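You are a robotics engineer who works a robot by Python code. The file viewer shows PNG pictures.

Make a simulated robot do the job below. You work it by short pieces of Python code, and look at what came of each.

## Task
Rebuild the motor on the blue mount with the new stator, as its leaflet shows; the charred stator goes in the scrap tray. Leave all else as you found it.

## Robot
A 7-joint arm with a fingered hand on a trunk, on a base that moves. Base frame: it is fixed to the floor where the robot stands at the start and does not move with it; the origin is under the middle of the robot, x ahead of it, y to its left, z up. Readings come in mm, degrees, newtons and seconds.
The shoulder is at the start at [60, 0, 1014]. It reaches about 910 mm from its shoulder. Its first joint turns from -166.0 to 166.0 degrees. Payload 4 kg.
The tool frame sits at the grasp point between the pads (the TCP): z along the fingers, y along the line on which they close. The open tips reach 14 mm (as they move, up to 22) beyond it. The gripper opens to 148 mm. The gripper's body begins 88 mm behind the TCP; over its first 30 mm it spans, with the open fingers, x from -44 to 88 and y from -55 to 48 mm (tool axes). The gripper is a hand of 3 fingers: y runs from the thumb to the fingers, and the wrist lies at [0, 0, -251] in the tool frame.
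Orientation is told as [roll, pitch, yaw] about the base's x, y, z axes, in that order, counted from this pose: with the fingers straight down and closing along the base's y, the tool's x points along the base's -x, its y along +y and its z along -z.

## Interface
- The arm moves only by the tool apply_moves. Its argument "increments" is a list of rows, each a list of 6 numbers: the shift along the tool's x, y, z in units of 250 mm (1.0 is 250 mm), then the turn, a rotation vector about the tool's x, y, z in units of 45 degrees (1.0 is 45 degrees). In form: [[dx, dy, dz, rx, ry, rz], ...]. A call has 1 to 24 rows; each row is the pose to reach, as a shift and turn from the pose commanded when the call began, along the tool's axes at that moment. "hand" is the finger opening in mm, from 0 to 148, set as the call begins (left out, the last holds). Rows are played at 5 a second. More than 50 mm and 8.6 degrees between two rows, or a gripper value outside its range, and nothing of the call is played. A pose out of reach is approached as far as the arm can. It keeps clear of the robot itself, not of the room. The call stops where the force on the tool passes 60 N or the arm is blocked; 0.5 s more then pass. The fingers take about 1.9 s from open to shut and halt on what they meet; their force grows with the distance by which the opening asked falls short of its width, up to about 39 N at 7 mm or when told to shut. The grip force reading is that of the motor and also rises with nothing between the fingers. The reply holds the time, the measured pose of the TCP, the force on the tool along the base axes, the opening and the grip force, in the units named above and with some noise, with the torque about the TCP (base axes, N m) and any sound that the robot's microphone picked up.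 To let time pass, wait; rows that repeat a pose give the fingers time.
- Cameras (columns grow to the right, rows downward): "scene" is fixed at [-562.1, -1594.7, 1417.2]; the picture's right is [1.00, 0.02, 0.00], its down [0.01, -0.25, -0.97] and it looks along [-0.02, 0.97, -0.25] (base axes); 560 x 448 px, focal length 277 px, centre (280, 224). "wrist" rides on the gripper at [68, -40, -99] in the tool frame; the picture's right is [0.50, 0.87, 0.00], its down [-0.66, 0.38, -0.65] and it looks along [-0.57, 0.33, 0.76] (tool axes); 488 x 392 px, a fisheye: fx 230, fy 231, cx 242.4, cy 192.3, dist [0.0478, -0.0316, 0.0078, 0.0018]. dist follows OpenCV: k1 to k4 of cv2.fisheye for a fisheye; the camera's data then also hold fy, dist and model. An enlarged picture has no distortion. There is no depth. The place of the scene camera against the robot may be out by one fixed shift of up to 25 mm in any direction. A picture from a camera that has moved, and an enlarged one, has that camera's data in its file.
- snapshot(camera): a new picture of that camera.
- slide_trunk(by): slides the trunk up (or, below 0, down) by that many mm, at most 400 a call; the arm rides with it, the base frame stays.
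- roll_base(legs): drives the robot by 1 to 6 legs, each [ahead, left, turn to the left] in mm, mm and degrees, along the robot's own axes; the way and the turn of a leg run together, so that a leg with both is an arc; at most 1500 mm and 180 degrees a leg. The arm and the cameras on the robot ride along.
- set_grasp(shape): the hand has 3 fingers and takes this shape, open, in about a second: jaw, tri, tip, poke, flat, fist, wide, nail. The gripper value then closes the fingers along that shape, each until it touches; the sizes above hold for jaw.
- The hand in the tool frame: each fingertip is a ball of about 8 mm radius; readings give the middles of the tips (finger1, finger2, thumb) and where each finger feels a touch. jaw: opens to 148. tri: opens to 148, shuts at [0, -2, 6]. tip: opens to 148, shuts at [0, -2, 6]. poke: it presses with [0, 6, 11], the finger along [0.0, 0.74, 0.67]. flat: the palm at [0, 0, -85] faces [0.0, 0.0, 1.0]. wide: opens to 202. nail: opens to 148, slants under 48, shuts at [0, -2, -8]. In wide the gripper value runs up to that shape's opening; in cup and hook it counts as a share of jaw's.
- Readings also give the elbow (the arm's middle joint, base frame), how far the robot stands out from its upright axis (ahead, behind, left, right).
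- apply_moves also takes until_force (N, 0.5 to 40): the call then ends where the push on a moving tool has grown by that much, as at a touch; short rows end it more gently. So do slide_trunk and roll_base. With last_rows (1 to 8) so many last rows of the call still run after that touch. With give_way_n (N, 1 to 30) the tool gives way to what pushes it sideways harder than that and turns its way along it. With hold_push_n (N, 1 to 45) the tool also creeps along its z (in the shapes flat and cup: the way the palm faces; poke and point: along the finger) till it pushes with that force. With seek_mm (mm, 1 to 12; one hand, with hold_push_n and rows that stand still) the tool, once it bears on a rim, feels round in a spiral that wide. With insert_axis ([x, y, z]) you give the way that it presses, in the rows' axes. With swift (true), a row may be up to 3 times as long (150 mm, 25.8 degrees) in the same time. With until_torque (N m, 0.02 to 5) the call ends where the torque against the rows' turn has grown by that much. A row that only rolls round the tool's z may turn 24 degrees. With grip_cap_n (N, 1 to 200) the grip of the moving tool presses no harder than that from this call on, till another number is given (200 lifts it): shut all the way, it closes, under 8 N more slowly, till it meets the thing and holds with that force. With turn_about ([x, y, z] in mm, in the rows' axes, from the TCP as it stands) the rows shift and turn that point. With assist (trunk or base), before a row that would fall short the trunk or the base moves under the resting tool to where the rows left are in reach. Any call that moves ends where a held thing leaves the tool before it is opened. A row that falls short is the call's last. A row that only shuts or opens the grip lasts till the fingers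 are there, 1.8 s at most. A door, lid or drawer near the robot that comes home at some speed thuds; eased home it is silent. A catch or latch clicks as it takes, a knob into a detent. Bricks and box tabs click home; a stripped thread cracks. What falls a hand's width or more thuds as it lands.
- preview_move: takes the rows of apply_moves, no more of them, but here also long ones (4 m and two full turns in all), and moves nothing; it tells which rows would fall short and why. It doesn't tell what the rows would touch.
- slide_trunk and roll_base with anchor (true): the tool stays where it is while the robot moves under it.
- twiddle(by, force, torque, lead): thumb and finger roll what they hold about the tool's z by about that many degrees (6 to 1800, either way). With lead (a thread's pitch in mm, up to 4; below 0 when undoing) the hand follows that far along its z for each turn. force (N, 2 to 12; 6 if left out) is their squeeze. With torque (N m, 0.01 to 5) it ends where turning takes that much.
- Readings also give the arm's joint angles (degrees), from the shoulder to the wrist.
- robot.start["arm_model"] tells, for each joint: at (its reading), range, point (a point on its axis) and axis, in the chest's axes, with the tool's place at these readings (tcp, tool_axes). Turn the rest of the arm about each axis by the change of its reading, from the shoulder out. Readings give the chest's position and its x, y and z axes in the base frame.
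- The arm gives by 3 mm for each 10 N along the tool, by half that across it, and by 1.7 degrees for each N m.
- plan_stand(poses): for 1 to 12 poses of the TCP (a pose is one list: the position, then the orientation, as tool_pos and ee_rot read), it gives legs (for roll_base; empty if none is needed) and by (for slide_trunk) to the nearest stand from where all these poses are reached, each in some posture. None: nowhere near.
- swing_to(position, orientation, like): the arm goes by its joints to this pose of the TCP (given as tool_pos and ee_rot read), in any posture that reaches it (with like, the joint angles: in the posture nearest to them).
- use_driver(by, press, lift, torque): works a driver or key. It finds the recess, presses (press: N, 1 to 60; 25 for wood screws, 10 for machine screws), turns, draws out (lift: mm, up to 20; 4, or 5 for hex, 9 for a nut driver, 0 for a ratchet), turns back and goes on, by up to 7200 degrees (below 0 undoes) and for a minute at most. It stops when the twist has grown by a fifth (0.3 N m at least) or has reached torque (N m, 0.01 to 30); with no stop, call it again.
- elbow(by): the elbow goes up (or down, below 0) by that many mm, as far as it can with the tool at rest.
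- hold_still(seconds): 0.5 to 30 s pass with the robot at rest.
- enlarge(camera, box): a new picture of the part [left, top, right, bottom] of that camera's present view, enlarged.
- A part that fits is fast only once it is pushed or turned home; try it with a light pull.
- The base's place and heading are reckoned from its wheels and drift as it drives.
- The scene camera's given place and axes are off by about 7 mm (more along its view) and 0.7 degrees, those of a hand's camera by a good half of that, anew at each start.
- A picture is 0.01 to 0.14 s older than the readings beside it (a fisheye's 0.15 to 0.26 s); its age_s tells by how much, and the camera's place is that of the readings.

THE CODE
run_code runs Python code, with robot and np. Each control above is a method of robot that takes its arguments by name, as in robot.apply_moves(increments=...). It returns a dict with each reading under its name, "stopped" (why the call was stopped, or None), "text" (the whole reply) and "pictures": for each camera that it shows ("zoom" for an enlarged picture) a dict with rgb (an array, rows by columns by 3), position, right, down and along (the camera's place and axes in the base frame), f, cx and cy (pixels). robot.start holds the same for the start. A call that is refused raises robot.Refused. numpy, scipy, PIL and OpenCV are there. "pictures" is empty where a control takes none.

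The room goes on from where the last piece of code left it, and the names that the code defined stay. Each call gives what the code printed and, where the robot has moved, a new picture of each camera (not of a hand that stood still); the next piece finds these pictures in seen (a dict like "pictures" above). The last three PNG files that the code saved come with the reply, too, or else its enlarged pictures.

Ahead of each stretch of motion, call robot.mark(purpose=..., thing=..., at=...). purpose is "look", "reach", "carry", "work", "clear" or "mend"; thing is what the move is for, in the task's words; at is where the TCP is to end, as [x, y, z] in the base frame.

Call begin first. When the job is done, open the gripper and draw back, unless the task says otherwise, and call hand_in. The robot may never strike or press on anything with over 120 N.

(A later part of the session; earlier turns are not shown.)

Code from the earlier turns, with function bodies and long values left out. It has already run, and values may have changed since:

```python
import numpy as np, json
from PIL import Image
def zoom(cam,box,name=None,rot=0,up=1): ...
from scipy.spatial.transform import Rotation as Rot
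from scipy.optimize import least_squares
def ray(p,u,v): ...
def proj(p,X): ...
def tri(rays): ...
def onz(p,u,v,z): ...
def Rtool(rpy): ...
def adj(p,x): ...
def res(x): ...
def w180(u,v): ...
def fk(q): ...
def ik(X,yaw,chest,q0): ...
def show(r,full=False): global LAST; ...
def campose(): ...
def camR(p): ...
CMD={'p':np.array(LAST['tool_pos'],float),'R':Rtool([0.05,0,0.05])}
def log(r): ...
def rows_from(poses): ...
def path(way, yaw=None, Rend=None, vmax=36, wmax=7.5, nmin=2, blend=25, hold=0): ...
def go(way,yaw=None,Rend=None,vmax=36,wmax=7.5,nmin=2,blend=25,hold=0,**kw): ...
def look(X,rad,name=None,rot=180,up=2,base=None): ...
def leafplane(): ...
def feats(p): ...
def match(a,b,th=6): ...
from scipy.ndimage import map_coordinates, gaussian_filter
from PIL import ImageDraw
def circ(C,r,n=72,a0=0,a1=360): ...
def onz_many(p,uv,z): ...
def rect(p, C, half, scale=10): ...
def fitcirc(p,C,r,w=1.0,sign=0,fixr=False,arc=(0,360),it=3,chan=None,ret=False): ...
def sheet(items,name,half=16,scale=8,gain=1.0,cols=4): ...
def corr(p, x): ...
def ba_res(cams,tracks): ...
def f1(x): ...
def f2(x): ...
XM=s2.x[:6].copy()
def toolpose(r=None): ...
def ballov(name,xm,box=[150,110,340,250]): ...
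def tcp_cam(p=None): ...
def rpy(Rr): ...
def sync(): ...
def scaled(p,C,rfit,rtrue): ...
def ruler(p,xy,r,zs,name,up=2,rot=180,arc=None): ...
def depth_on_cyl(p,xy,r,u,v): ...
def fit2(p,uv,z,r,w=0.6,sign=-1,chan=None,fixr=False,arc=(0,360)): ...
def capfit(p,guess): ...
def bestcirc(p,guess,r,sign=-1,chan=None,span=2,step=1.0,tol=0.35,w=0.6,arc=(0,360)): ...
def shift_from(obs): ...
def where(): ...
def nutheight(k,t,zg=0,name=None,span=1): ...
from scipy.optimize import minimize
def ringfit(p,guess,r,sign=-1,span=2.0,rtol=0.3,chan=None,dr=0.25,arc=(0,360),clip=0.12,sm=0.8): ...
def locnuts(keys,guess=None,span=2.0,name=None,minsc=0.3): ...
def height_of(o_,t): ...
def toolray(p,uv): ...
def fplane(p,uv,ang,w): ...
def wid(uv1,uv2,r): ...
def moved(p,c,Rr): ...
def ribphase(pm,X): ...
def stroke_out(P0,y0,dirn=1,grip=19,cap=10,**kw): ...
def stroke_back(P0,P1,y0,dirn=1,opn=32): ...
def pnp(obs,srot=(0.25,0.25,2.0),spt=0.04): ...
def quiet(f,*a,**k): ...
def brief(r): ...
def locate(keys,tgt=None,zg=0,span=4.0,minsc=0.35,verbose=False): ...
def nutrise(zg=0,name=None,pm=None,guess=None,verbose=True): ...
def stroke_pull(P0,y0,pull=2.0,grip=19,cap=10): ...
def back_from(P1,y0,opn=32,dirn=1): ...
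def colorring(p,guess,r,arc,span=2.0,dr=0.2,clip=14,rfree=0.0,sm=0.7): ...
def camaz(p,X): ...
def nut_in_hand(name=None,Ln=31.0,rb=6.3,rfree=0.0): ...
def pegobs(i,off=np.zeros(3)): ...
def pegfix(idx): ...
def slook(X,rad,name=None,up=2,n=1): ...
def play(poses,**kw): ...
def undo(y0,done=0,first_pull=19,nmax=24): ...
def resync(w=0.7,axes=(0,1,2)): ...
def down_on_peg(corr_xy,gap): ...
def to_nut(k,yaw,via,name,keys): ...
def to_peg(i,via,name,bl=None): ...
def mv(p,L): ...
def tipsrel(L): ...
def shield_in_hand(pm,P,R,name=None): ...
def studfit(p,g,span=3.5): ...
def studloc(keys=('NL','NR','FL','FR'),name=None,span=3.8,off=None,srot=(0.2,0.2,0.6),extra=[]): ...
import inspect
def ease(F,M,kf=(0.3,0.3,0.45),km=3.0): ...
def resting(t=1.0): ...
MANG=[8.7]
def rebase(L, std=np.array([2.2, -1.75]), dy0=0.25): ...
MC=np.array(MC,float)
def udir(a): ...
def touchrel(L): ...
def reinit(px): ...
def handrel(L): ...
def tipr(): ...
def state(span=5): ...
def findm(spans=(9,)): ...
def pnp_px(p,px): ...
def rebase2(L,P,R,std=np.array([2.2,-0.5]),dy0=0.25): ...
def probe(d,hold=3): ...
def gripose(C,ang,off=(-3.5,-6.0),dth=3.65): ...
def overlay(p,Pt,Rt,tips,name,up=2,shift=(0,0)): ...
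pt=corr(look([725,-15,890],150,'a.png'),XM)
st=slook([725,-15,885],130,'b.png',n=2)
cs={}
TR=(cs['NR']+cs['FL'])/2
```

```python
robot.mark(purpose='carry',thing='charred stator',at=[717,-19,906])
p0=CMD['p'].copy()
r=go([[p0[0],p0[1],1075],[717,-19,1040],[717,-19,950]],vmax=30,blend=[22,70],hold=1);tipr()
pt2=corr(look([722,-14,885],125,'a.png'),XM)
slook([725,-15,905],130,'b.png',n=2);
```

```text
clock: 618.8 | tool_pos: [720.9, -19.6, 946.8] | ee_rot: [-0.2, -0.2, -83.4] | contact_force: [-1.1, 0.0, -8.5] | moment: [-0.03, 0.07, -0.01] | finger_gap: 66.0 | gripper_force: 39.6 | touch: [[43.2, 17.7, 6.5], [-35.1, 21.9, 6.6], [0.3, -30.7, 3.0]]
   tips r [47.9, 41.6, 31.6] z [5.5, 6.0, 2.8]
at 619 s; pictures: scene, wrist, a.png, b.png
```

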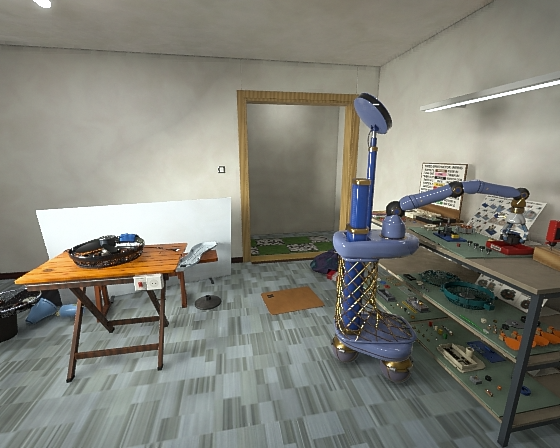

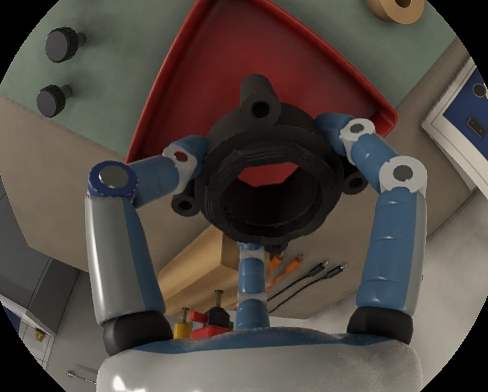

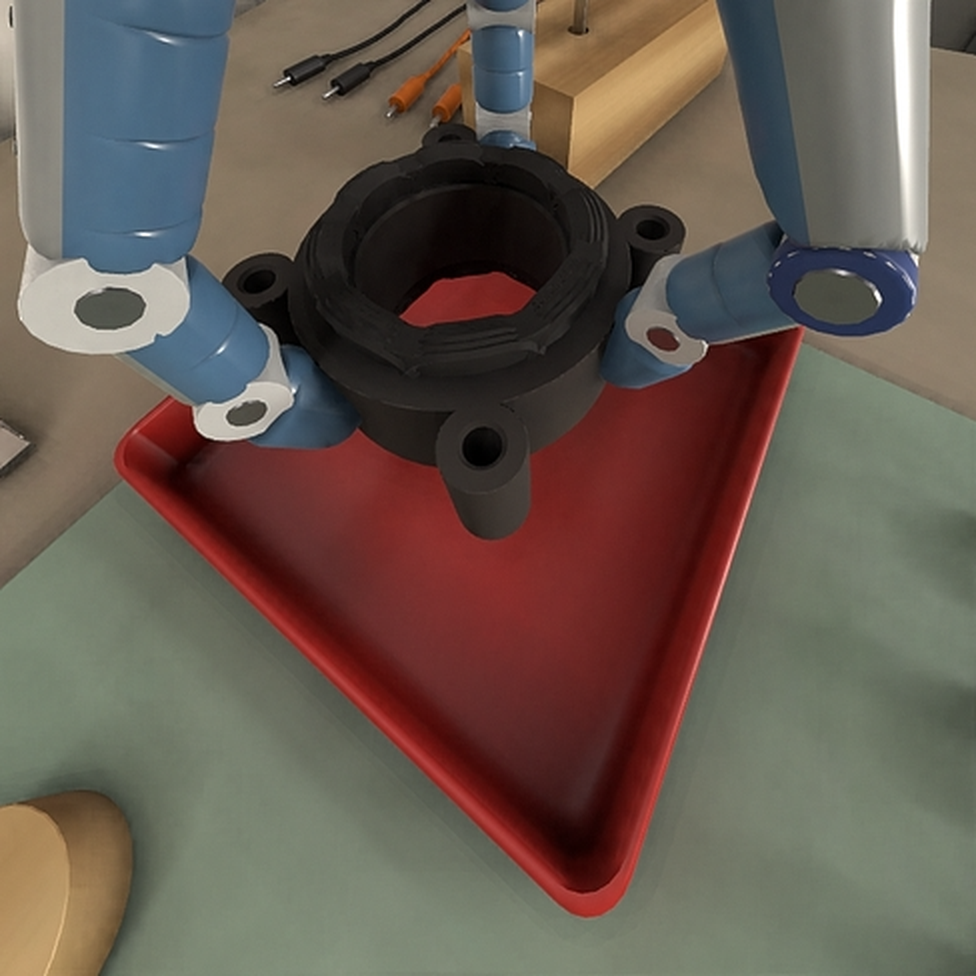

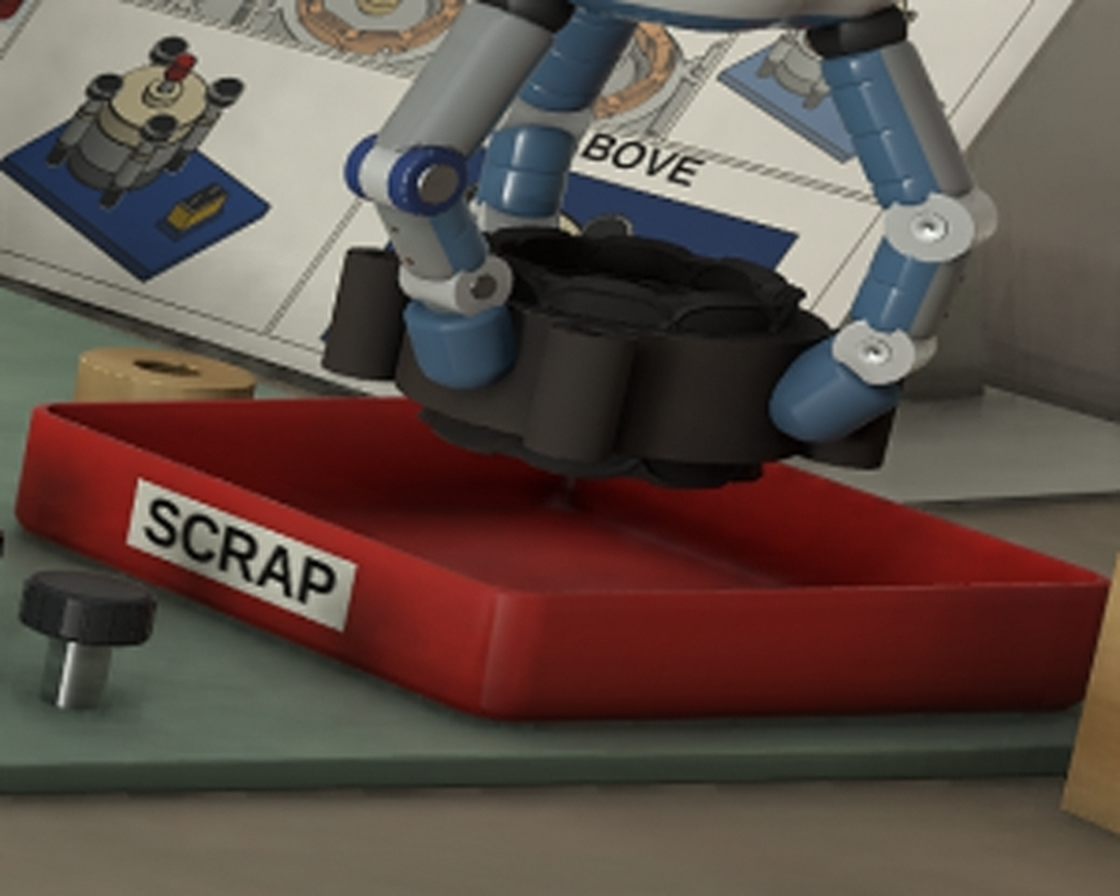

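```python
r=go([716,-18,918],vmax=14)
r=go([716,-18,900],vmax=3,until_force=4);tipr()
if r['stopped']:
    robot.mark(purpose='clear',thing='charred stator',at=[716,-18,975])
    r=go(CMD['p'],hold=1,hand=100);tipr()
where()
slook([725,-15,905],130,'b.png',n=2);
```

```text
clock: 620.3 | tool_pos: [719.3, -17.0, 915.4] | ee_rot: [-0.2, -0.2, -83.4] | contact_force: [0.1, -0.4, -7.5] | moment: [-0.02, 0.1, 0.02] | finger_gap: 65.5 | gripper_force: 39.0 | touch: [[43.3, 17.9, 5.9], [-33.1, 22.7, 5.8], [-0.8, -30.3, 3.4]]
clock: 622.2 | tool_pos: [719.1, -17.8, 906.8] | ee_rot: [-0.1, 0.0, -83.4] | contact_force: [0.2, 0.5, -6.0] | moment: [-0.03, -0.05, -0.01] | finger_gap: 65.5 | gripper_force: 39.0 | touch: [[43.5, 18.0, 6.2], [-34.5, 23.6, 6.7], [0.0, -30.3, 3.5]] | stopped in row 7: the force on the tool changed by as much as was asked; the commanded pose now lies on the row's line, as far along as the tool got
   tips r [47.9, 41.9, 31.6] z [5.5, 6.2, 2.8]
clock: 624.8 | tool_pos: [718.2, -17.4, 905.6] | ee_rot: [-0.1, 0.0, -83.4] | contact_force: [0.8, -0.4, -0.5] | mean force: [0.03, -0.22, -0.55] | moment: [0.01, 0.01, 0.0] | finger_gap: 102.6 | gripper_force: 0.0
   tips r [58.5, 58.2, 58.0] z [5.2, 5.5, 5.4]
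   tcp(cam) [720.33 -15.97 905.91] [  0.02  -0.   -83.36] cmd [716.   -18.   908.57] [  0.   0. -84.] tips [[50.8, 29.1, 5.2], [-50.7, 28.5, 5.5], [0.4, -58.0, 5.4]]
at 625 s; pictures: scene, wrist, b.png
```

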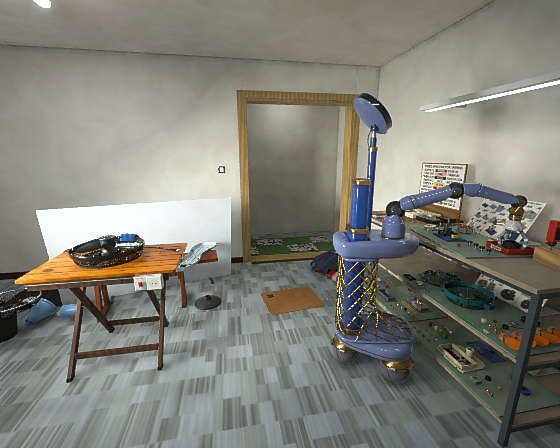

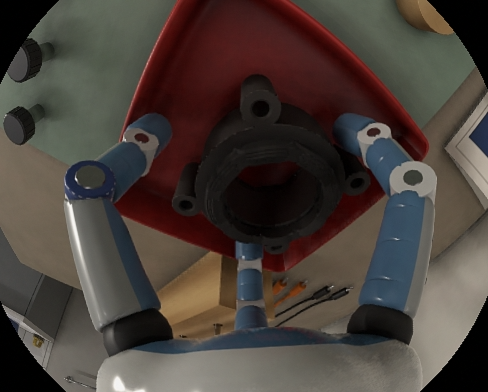

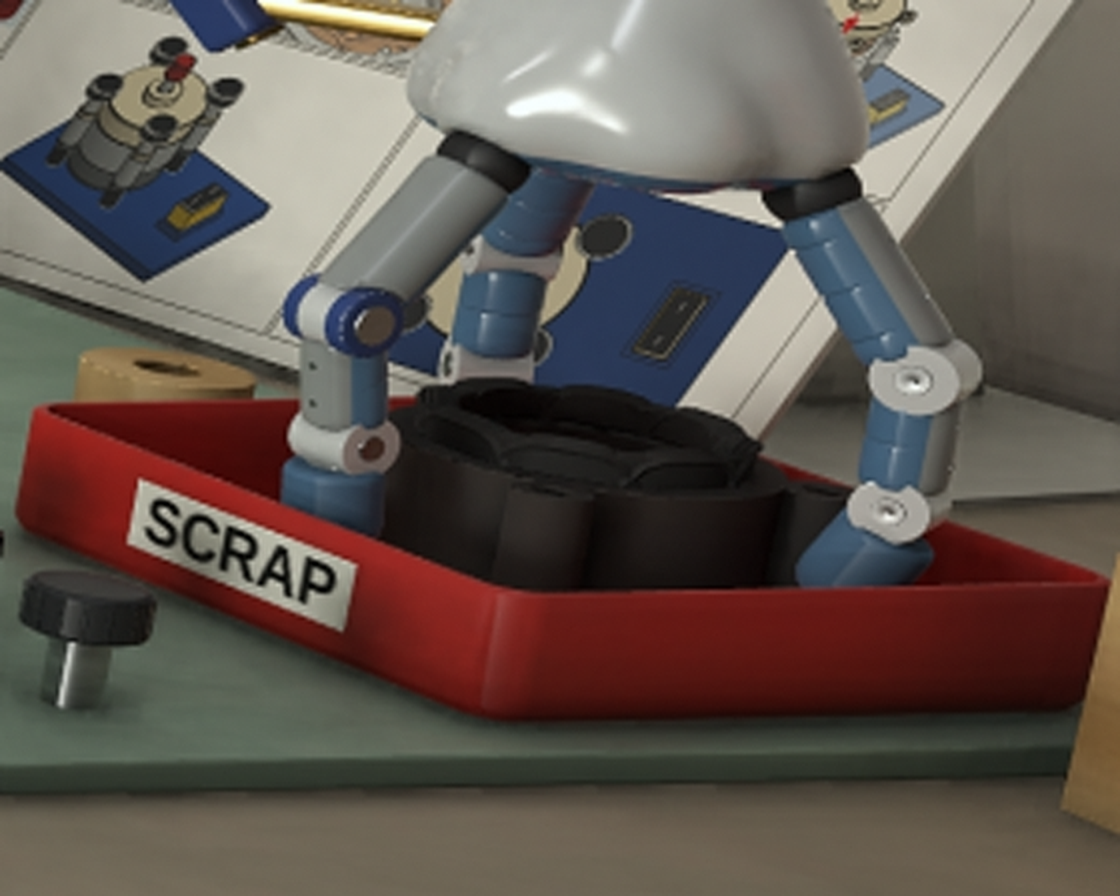

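```python
robot.mark(purpose='reach',thing='new stator',at=[694,360,892])
p0=CMD['p'].copy()
r=go([[p0[0],p0[1],975],[694,360,975],[694,360,950]],yaw=-84,vmax=36,blend=[22,40],hold=1,hand=116);tipr();where()
pn=corr(look([702,362,905],80,'a.png'),XM)
sheet([('stator',pn,np.array([702,362,908.7]),(23.5,39.8))],'b.png',half=60,scale=8)
slook([702,362,915],110,'c.png',n=2);
```

```text
clock: 628.1 | tool_pos: [693.6, 362.0, 947.4] | ee_rot: [-0.2, -0.1, -83.4] | contact_force: [0.1, 0.3, -0.1] | moment: [-0.01, -0.01, -0.01] | finger_gap: 114.7 | gripper_force: 0.2
   tips r [66.1, 65.2, 65.9] z [6.0, 6.2, 5.5]
   tcp(cam) [695.77 361.11 945.65] [ -0.04  -0.07 -83.34] cmd [694. 360. 950.] [  0.   0. -84.] tips [[57.4, 32.8, 6.0], [-56.3, 32.9, 6.2], [0.1, -65.9, 5.5]]
at 628 s; pictures: scene, wrist, a.png, b.png, c.png
```

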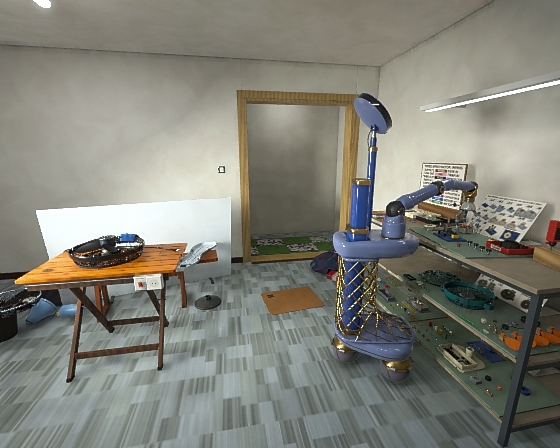

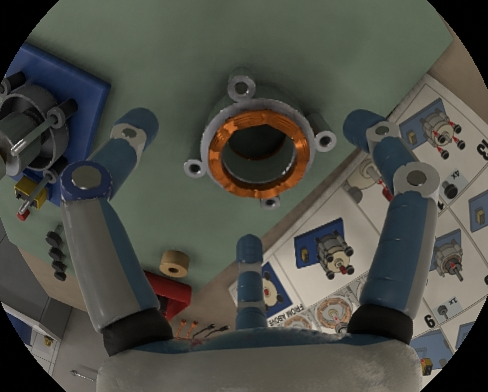

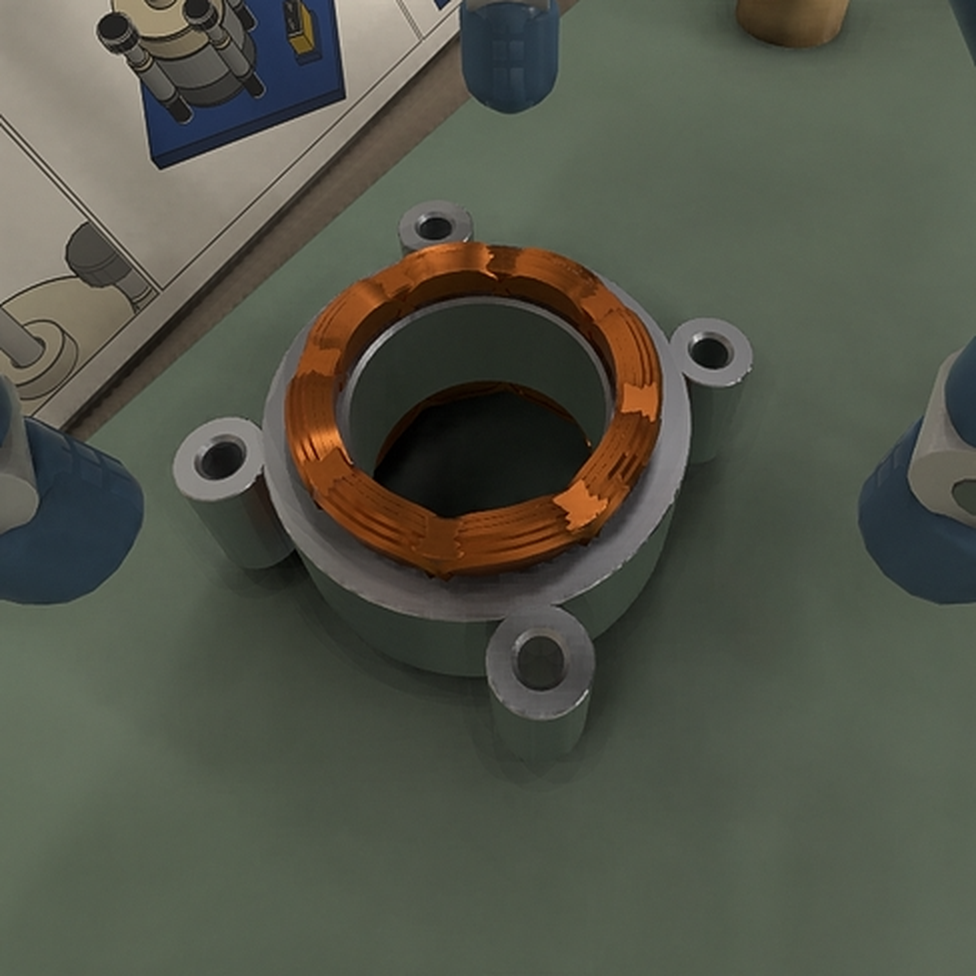

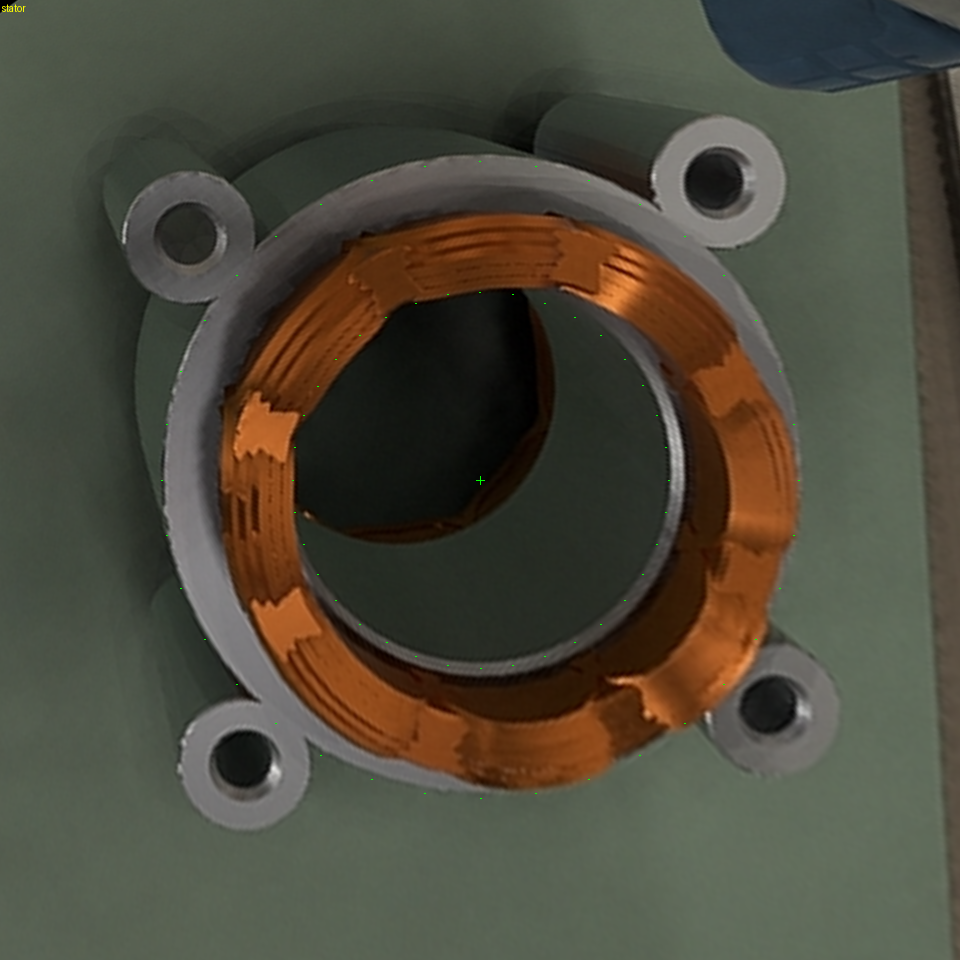

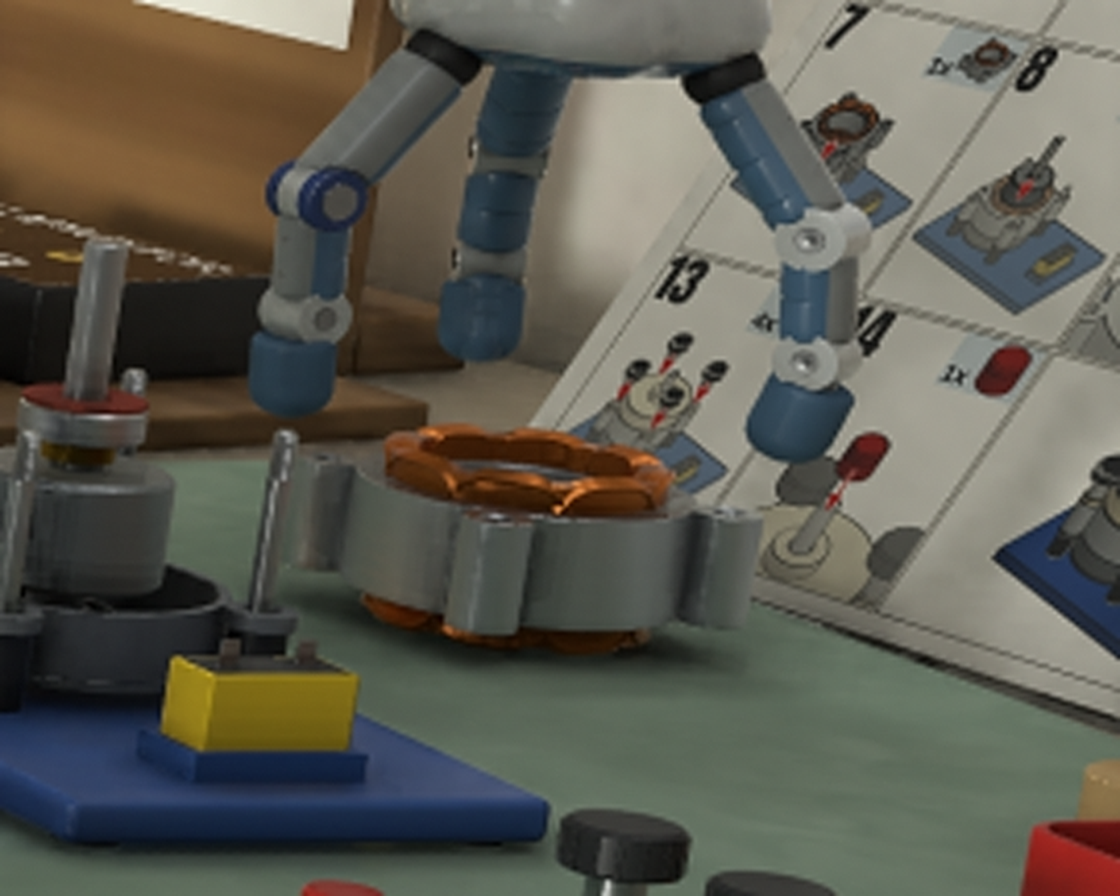

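```python
def lugfit(C,ang,R0=None,name=None,span=3.0,rhole=4.55,use=(0,1,2,3),srot=(3,3,10)):
    # pose of the stator's top face (centre C, first lug at ang) in the camera's frame of readings
    R0=np.eye(3) if R0 is None else R0
    lug=[48.1*udir(90*k) for k in range(4)]
    Rb=R0@Rot.from_euler('z',ang,degrees=True).as_matrix();C=np.array(C,float)
    pics=[corr(look(C+Rb@l,15),XM) for l in lug]
    ims=[gaussian_filter(p['rgb'].astype(float),(0.8,0.8,0)) for p in pics]
    a=np.radians(np.arange(0,360,6));U=np.stack([np.cos(a),np.sin(a),0*a],1)
    def S(k,X):
        uv=proj(pics[k],X)-0.5;return np.stack([map_coordinates(ims[k][...,c],[uv[...,1],uv[...,0]],order=1,mode='nearest') for c in range(3)],-1)
    def sc(k,c,Rs,dr=0.22):
        s=0
        for r_,w in ((8.3,1),(rhole,0.7)):
            V=U@Rs.T;s=s+w*np.tanh(np.linalg.norm(S(k,c[...,None,:]+(r_+dr)*V)-S(k,c[...,None,:]+(r_-dr)*V),axis=-1)/18).mean(-1)
        return s
    obs=[];g=np.arange(-span,span+1e-6,0.2)
    for k in use:
        G=C+Rb@lug[k]+np.array([[i,j,0] for i in g for j in g])@Rb.T
        s=sc(k,G,Rb,0.3);obs.append((k,G[s.argmax()],s.max()))
    o=pics[0]['position']
    def pose(x): return C+x[:3],Rot.from_rotvec(x[3:],degrees=True).as_matrix()@Rb
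    def f(x):
        c,Rs=pose(x)
        return np.r_[np.concatenate([np.cross(c+Rs@lug[k]-o,(X-o)/np.linalg.norm(X-o))/0.15 for k,X,_ in obs]),x[3:]/np.array(srot)]
    x=least_squares(f,np.zeros(6),loss='soft_l1').x
    def h(x):
        c,Rs=pose(x);return -sum(sc(k,c+Rs@lug[k],Rs) for k in use)+0.002*((x[3:]/np.array(srot))**2).sum()
    x=minimize(h,x,method='Nelder-Mead',options=dict(xatol=0.004,fatol=1e-5,maxiter=1500,initial_simplex=x+np.r_[np.zeros((1,6)),np.eye(6)*0.12])).x
    c,Rs=pose(x)
    if name: sheet([('%d %.2f'%(k,sc(k,c+Rs@lug[k],Rs)),pics[k],c+Rs@lug[k],(rhole,8.3)) for k in range(4)],name,half=11,scale=14)
    P,R=tcp_cam()
    e=Rot.from_matrix(Rs).as_euler('xyz',degrees=True)
    print('   stator top',c,'tilt x,y, lug angle',e,'| in tool',R.T@(c-P),'scores',[round(float(s),2) for _,_,s in obs])
    return dict(C=c,R=Rs,P=P,Rt=R,inC=R.T@(c-P),inR=R.T@Rs,ang=e[2])
NS=lugfit([702.1,362.9,907],51,name='a.png',srot=(0.3,0.3,10))
```

```text
stator top [703.55 361.36 905.74] tilt x,y, lug angle [ 0.2  -0.31 51.  ] | in tool [-0.61  7.79 39.91] scores [1.51, 1.39, 1.55, 1.34]
at 628 s; pictures: a.png
```

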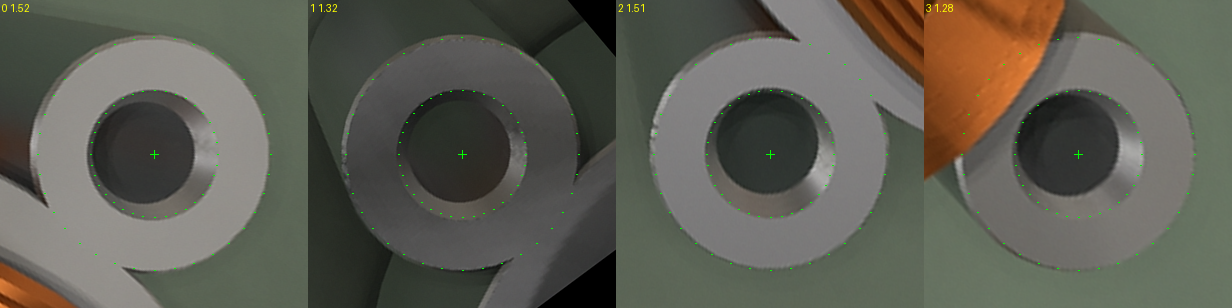

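```python
dT=NS['inC']-np.array([-0.87,0.5,0])-np.array([0,5.7,-17.5])
tgt=CMD['p']+NS['Rt']@dT;print(tgt)
r=go([[tgt[0],tgt[1],925],tgt],yaw=-84.6,vmax=12,blend=10,hold=1,hand=104);tipr();where()
NS=lugfit(NS['C'],NS['ang'],name='a.png',srot=(0.3,0.3,10))
slook([702,362,915],110,'c.png',n=2);
```

```text
[695.51 360.37 892.59]
clock: 629.8 | tool_pos: [694.7, 360.8, 890.4] | ee_rot: [-0.1, 0.1, -84.0] | contact_force: [0.2, -0.6, 1.0] | moment: [0.0, 0.01, 0.02] | finger_gap: 101.9 | gripper_force: 0.1
   tips r [60.2, 59.8, 60.4] z [5.8, 6.0, 5.7]
   tcp(cam) [694.9  361.53 889.28] [ -0.06  -0.02 -83.92] cmd [695.51 360.37 892.59] [  0.    0.  -84.6] tips [[51.9, 30.5, 5.8], [-51.8, 29.8, 6.0], [0.5, -60.4, 5.7]]
   stator top [701.03 360.74 905.  ] tilt x,y, lug angle [ 0.04 -0.2  50.92] | in tool [ -1.44   5.99 -15.73] scores [1.55, 1.43, 1.19, 1.17]
at 630 s; pictures: scene, wrist, a.png, c.png
```

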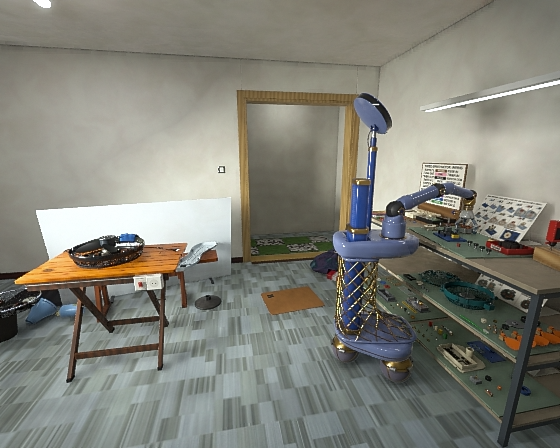

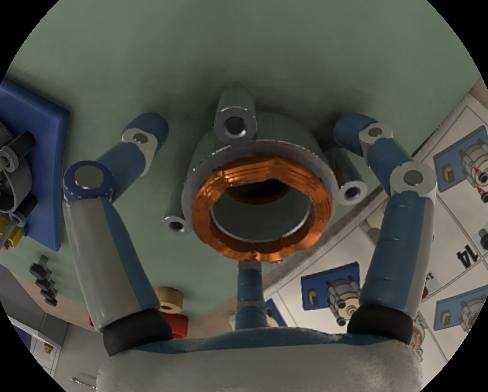

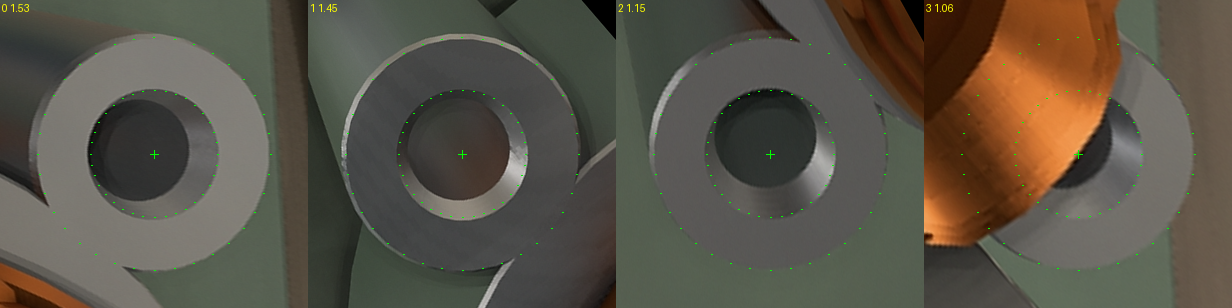

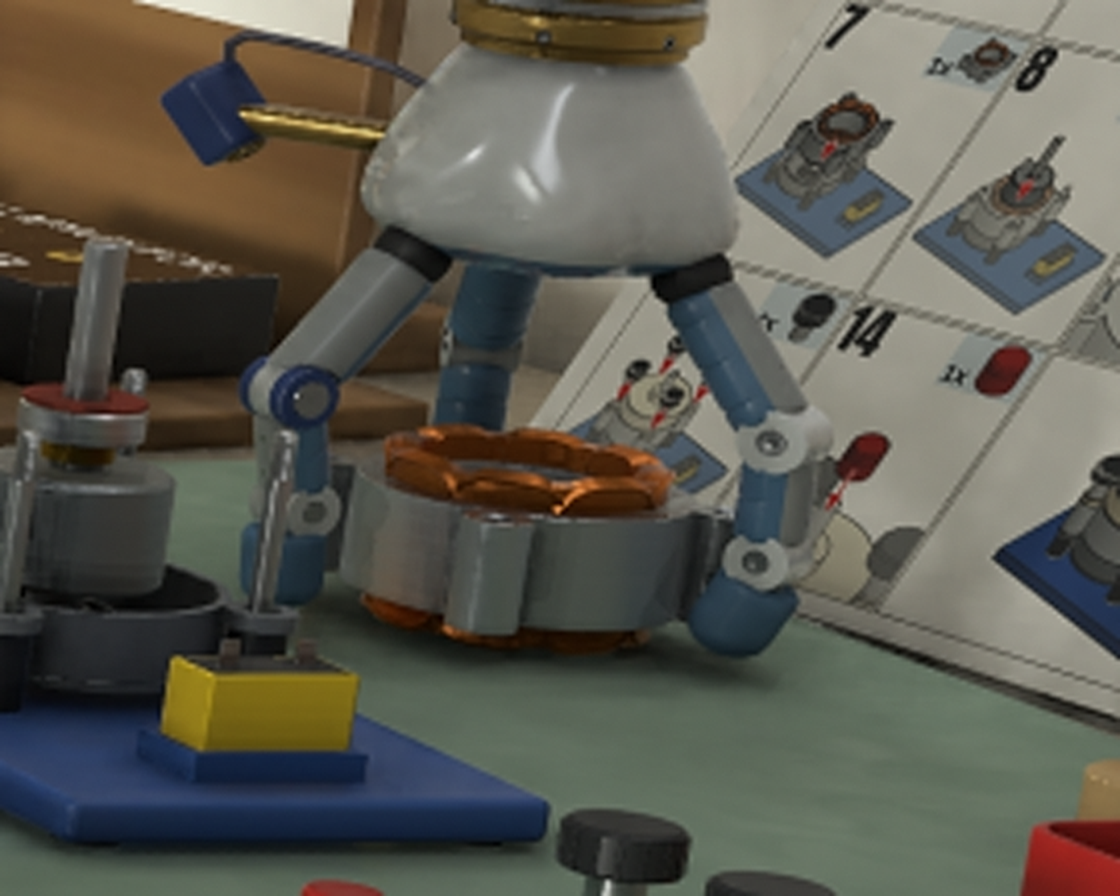

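```python
robot.mark(purpose='carry',thing='new stator',at=[508,263,925])
p0=CMD['p']+[0,-0.5,0];R0=CMD['R']
r=play([(p0,R0)]*5+[(p0+[0,0,z],R0) for z in (26,46,54,54,54)],hand=50);tipr();where()
slook([702,362,945],110,'c.png',n=1);
look(tcp_cam()[0],85,'b.png');
```

```text
clock: 633.1 | tool_pos: [695.4, 360.1, 943.5] | ee_rot: [-0.2, 0.0, -84.4] | contact_force: [-0.7, -0.4, -9.0] | mean force: [0.12, 0.34, -7.88] | moment: [0.01, 0.05, -0.02] | finger_gap: 72.1 | gripper_force: 39.1 | touch: [[36.9, 21.8, 6.5], [-39.2, 21.7, 5.9], [1.1, -33.1, 5.4]]
   tips r [46.8, 48.1, 38.1] z [5.8, 6.0, 4.7]
   tcp(cam) [697.18 361.35 943.64] [-0.15  0.15  0.36] cmd [695.51 359.87 946.59] [-0.  0.  0.] tips [[40.4, 23.6, 5.8], [-41.9, 23.7, 6.0], [0.6, -38.1, 4.7]]
at 633 s; pictures: scene, wrist, c.png, b.png
```

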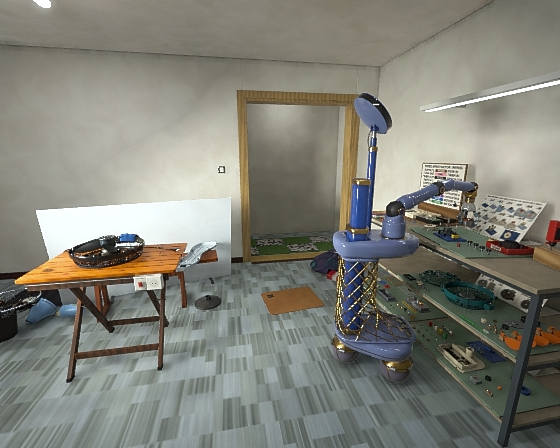

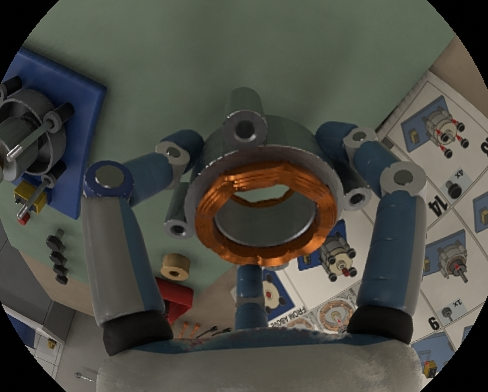

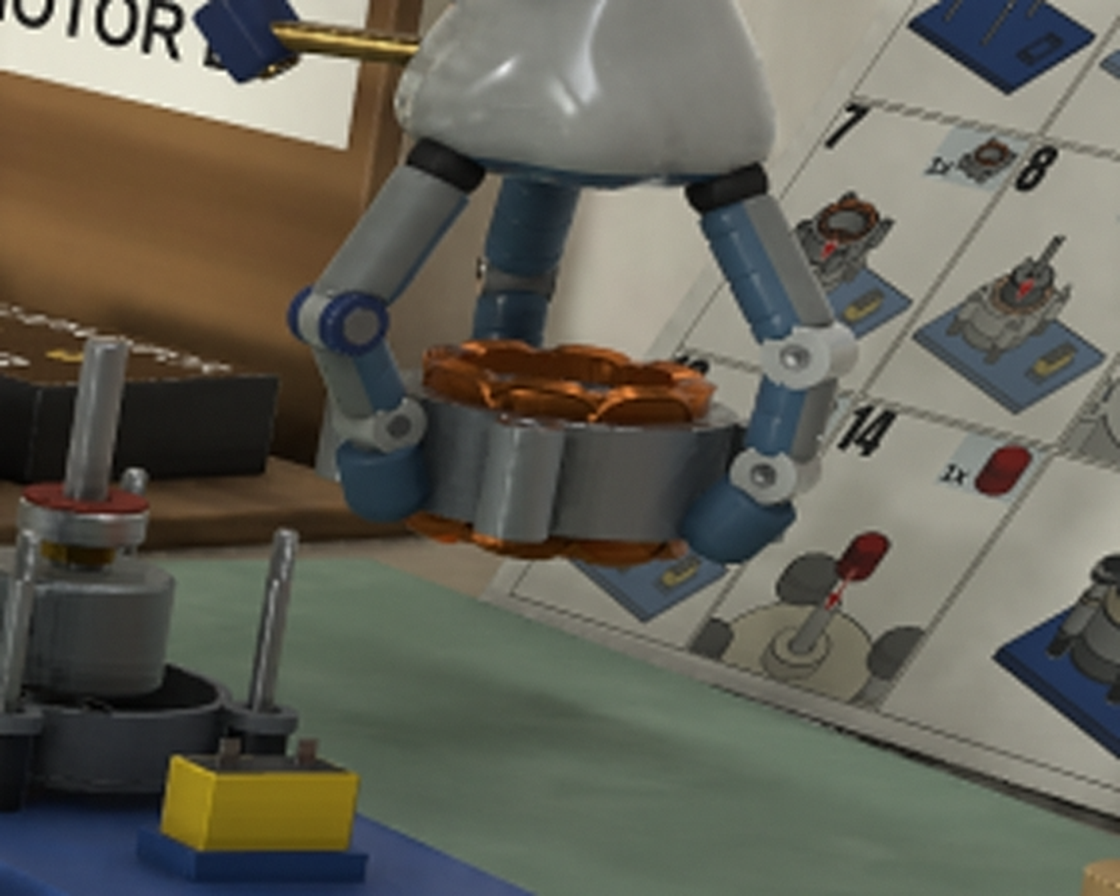

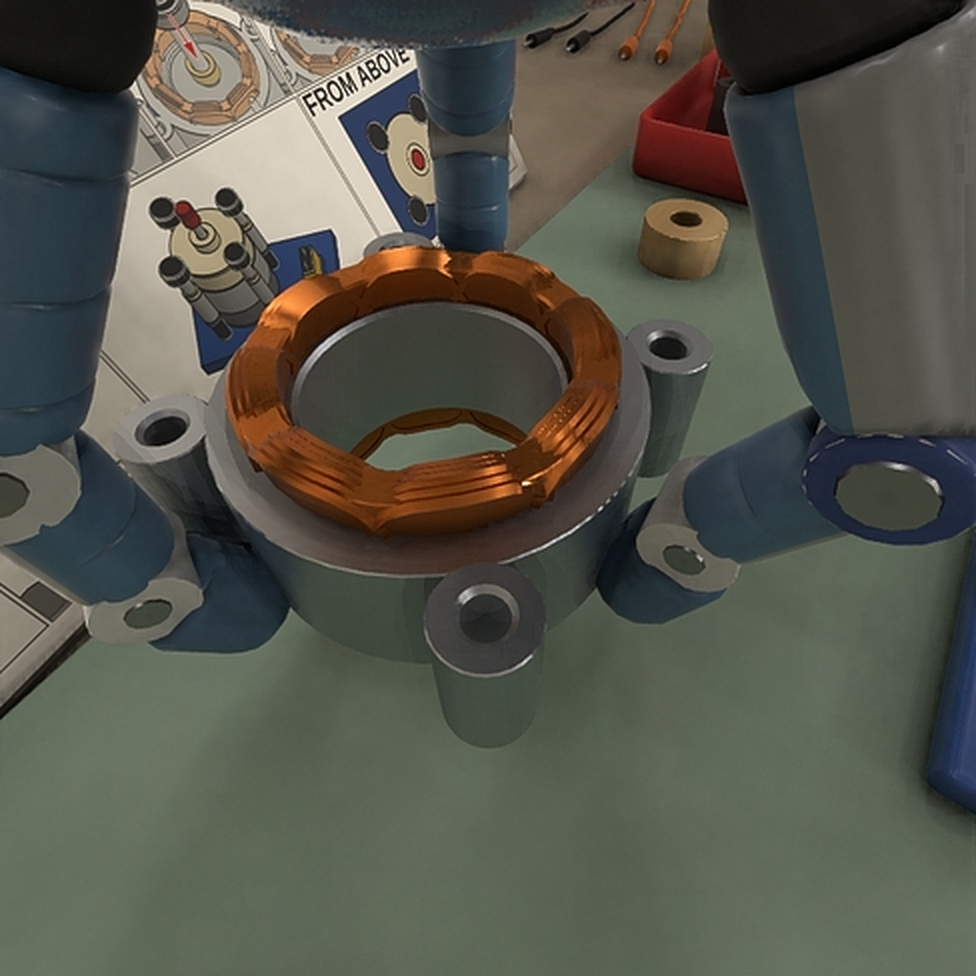

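```python
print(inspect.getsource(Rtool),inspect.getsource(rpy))
R0=np.diag([-1.,1,-1])
print(rpy(CMD['R']),rpy(tcp_cam()[1]))
P_,R_=tcp_cam()
guess=P_+R_@np.array([0,6.5,-19])
NS=lugfit(guess,50,name='a.png',span=5,use=(0,1,2))
NS=lugfit(NS['C'],0,R0=NS['R'],name='a.png',span=1.5,use=(0,1,2))
```

```text
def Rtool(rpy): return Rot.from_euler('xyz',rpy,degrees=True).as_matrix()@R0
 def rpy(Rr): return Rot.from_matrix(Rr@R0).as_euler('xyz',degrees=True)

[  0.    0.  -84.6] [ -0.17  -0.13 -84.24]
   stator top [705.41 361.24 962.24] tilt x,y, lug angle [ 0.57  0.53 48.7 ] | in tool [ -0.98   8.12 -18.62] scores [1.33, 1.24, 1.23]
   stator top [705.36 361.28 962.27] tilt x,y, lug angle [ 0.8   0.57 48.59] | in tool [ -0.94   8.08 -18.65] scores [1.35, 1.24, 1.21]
at 633 s; pictures: a.png
```

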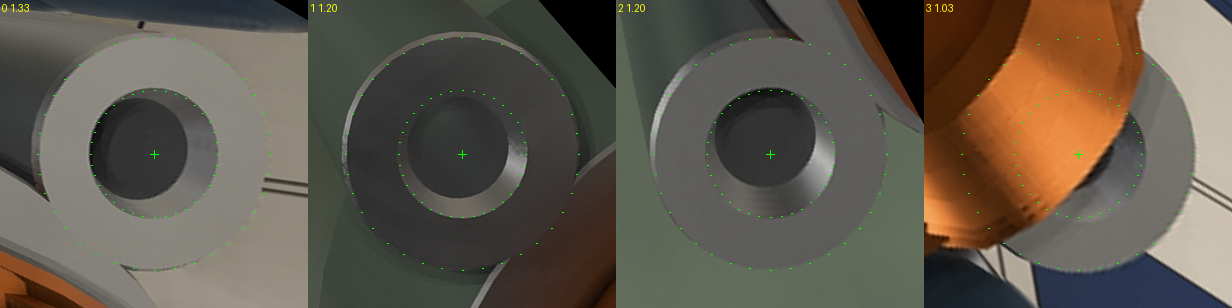

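```python
def statorfit(NS,name=None,H=34.0):
    C=NS['C'];Rb=NS['R'];lug=[48.1*udir(90*k) for k in range(4)]
    pics=[corr(look(C+Rb@l,15),XM) for l in lug]+[corr(look(C+Rb@(lug[1]+[0,0,-H]),16),XM),corr(look(C+Rb@np.array([0,0,-10]),58),XM)]
    ims=[gaussian_filter(p['rgb'].astype(float),(0.8,0.8,0)) for p in pics]
    cam=Rb.T@(pics[0]['position']-C)
    az=lambda c:np.degrees(np.arctan2(cam[1]-c[1],cam[0]-c[0]))
    arcs=[]
    for k in range(3): arcs+=[(k,lug[k],8.3,90*k,140,1,0.22),(k,lug[k],4.55,0,180,0.7,0.22)]
    arcs+=[(3,lug[3],8.3,az(lug[3])+180,75,0.7,0.22),(3,lug[3],4.55,az(lug[3])+180,60,0.4,0.22)]
    arcs+=[(4,lug[1]+[0,0,-H],8.3,az(lug[1]),70,1.2,0.3),(5,np.zeros(3),39.8,az([0,0]),75,1,0.35),(5,np.array([0,0,-H]),39.8,az([0,0])-25,22,0.5,0.4)]
    pts=[]
    for k,c,r_,a0,h,w,dr in arcs:
        a=np.radians(np.linspace(a0-h,a0+h,50));V=np.stack([np.cos(a),np.sin(a),0*a],1);pts.append((k,c+(r_+dr)*V,c+(r_-dr)*V,w))
    def S(k,X):
        uv=proj(pics[k],X)-0.5;return np.stack([map_coordinates(ims[k][...,c],[uv[...,1],uv[...,0]],order=1,mode='nearest') for c in range(3)],-1)
    def pose(x): return C+x[:3],Rot.from_rotvec(x[3:],degrees=True).as_matrix()@Rb
    def parts(x):
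        c,Rs=pose(x);return [w*np.tanh(np.linalg.norm(S(k,c+A@Rs.T)-S(k,c+B@Rs.T),axis=-1)/18).mean() for k,A,B,w in pts]
    best=None
    for x0 in ([0]*6,[0,0,0,1,0,0],[0,0,0,-1,0,0],[0,0,0,0,1,0],[0,0,0,0,-1,0]):
        x0=np.array(x0,float);o=minimize(lambda x:-sum(parts(x)),x0,method='Nelder-Mead',options=dict(xatol=0.005,fatol=1e-4,maxiter=900,initial_simplex=x0+np.r_[np.zeros((1,6)),np.eye(6)*0.25]))
        if best is None or o.fun<best.fun: best=o
    c,Rs=pose(best.x);P,R=tcp_cam();e=Rot.from_matrix(Rs).as_euler('xyz',degrees=True)
    print('   stator top',c,e,'in tool',R.T@(c-P),'score',round(-best.fun,2))
    if name:
        im=Image.fromarray(pics[5]['rgb']).resize((976,976),Image.LANCZOS);d=ImageDraw.Draw(im)
        for k,A,B,w in pts:
            for u,v in proj(pics[5],c+(A+B)/2@Rs.T)[::2]*2: d.ellipse((u-1,v-1,u+1,v+1),fill=(0,255,0))
        im.rotate(180).save(name)
    return dict(C=c,R=Rs,P=P,Rt=R,inC=R.T@(c-P),inR=R.T@Rs,ang=e[2])
NS=statorfit(NS,'a.png')
look([MC[0],MC[1],940],90,'b.png');
```

```text
stator top [705.44 361.2  962.19] [ 0.44  0.52 48.65] in tool [ -1.02   8.14 -18.57] score 6.04
at 633 s; pictures: a.png, b.png
```

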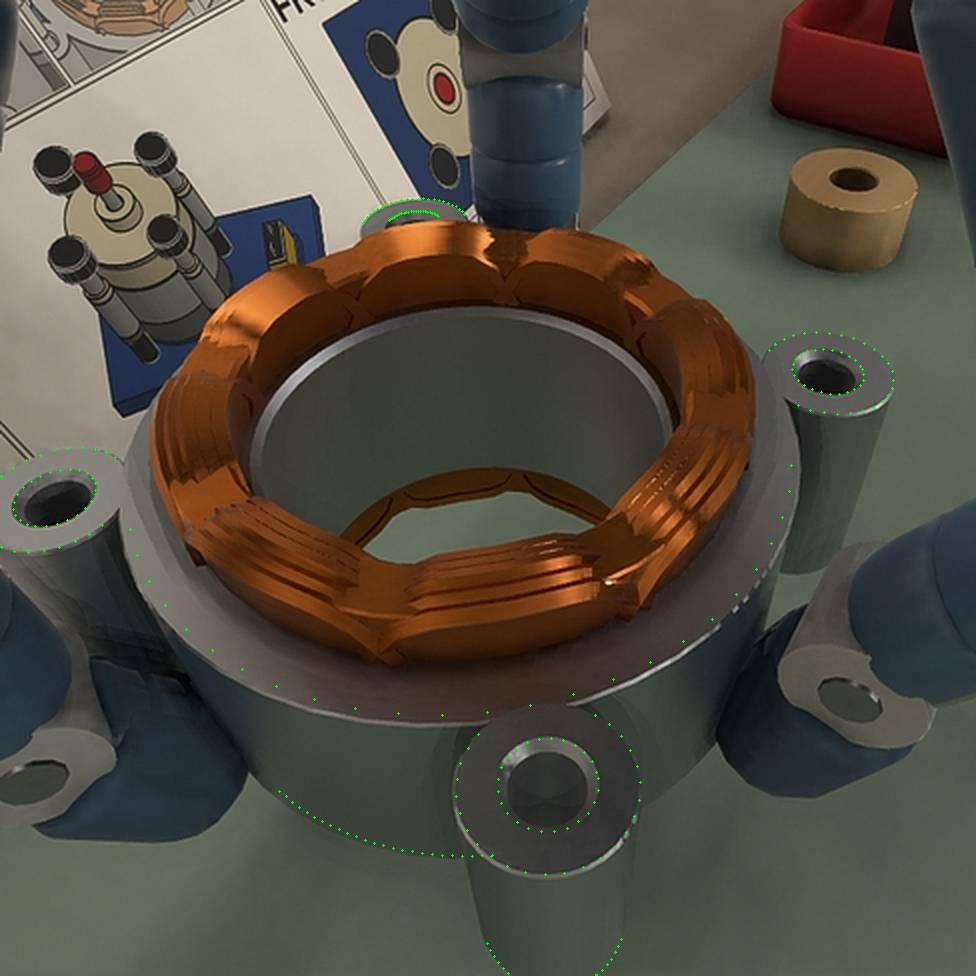

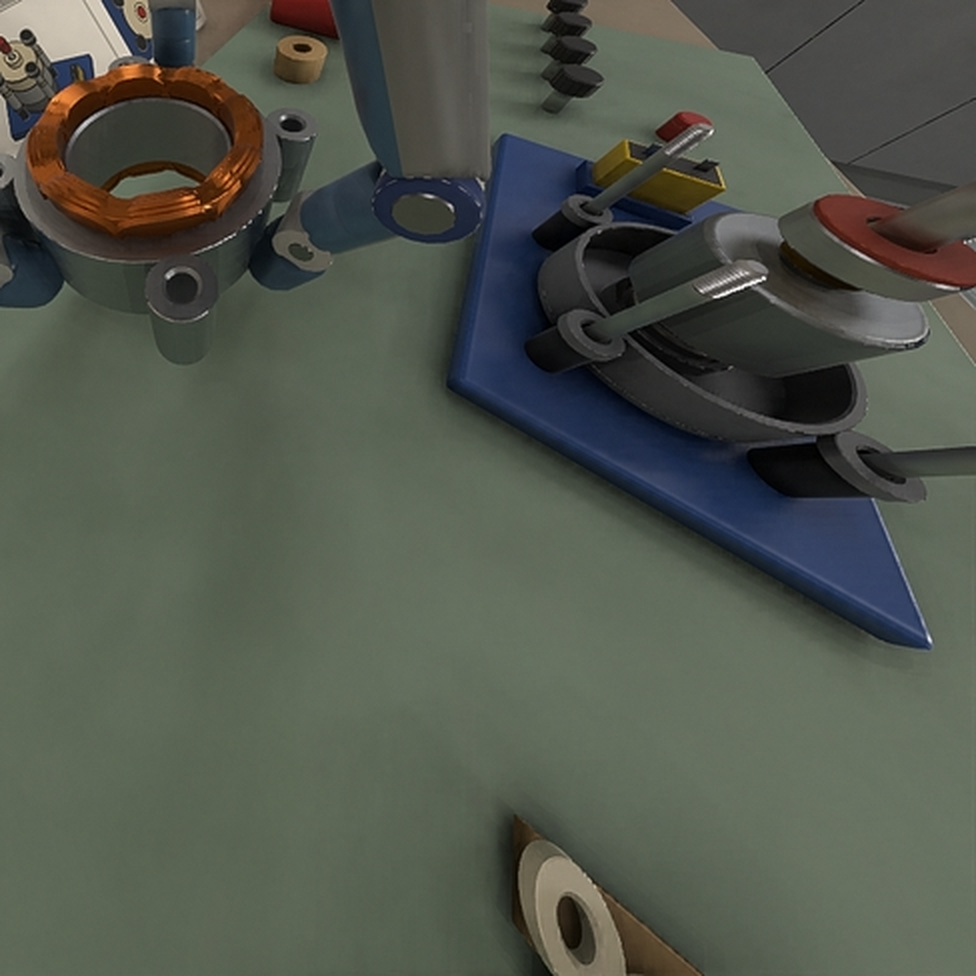

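```python
robot.mark(purpose='carry',thing='new stator',at=[507,263,921])
def stator_pose(NS,C,ang,bias=(0.1,-0.25)):
    Rs=Rot.from_euler('xyz',[0,0,ang],degrees=True).as_matrix()
    Rs=Rot.from_euler('xyz',[*bias,0],degrees=True).as_matrix()@Rs
    Rt=Rs@NS['inR'].T
    return np.array(C,float)-Rt@NS['inC'],Rt
Pg,Rg=stator_pose(NS,[*MC,939],MANG[0]+45);print(Pg,rpy(Rg))
P_,R_=tcp_cam();Rcmd=Rg@R_.T@CMD['R'];print(rpy(Rcmd))
r=go([[690,358,1045],[615,320,1048]],Rend=Rcmd,vmax=30,blend=55,hold=1);where()
L=studloc(span=6,srot=(0.2,0.2,5),name='a.png')
look([MC[0],MC[1],940],90,'b.png');
```

```text
[506.32 263.7  920.32] [  0.77  -0.02 -86.58]
[  0.93   0.12 -86.94]
clock: 635.3 | tool_pos: [614.9, 319.8, 1045.6] | ee_rot: [0.9, 0.1, -86.4] | contact_force: [-0.1, -0.2, -7.7] | moment: [0.0, 0.02, 0.01] | finger_gap: 72.0 | gripper_force: 38.7 | touch: [[36.8, 24.1, 5.7], [-39.9, 22.7, 5.3], [2.3, -33.1, 3.2]]
   tcp(cam) [ 614.61  320.86 1047.03] [  0.78   0.01 -86.36] cmd [ 615.  320. 1048.] [  0.93   0.12 -86.94] tips [[41.3, 24.6, 6.2], [-41.8, 24.5, 6.3], [0.1, -36.9, 4.0]]
   in motor frame [ 611.89  319.3  1045.06] [  0.76  -0.04 -86.38] n 3 e 0.006 cmd-motor [3.11 0.7  2.94] ['NL 0.89', 'NR 0.99', 'FL 0.87', 'FR 0.14']
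at 635 s; pictures: scene, wrist, a.png, b.png
```

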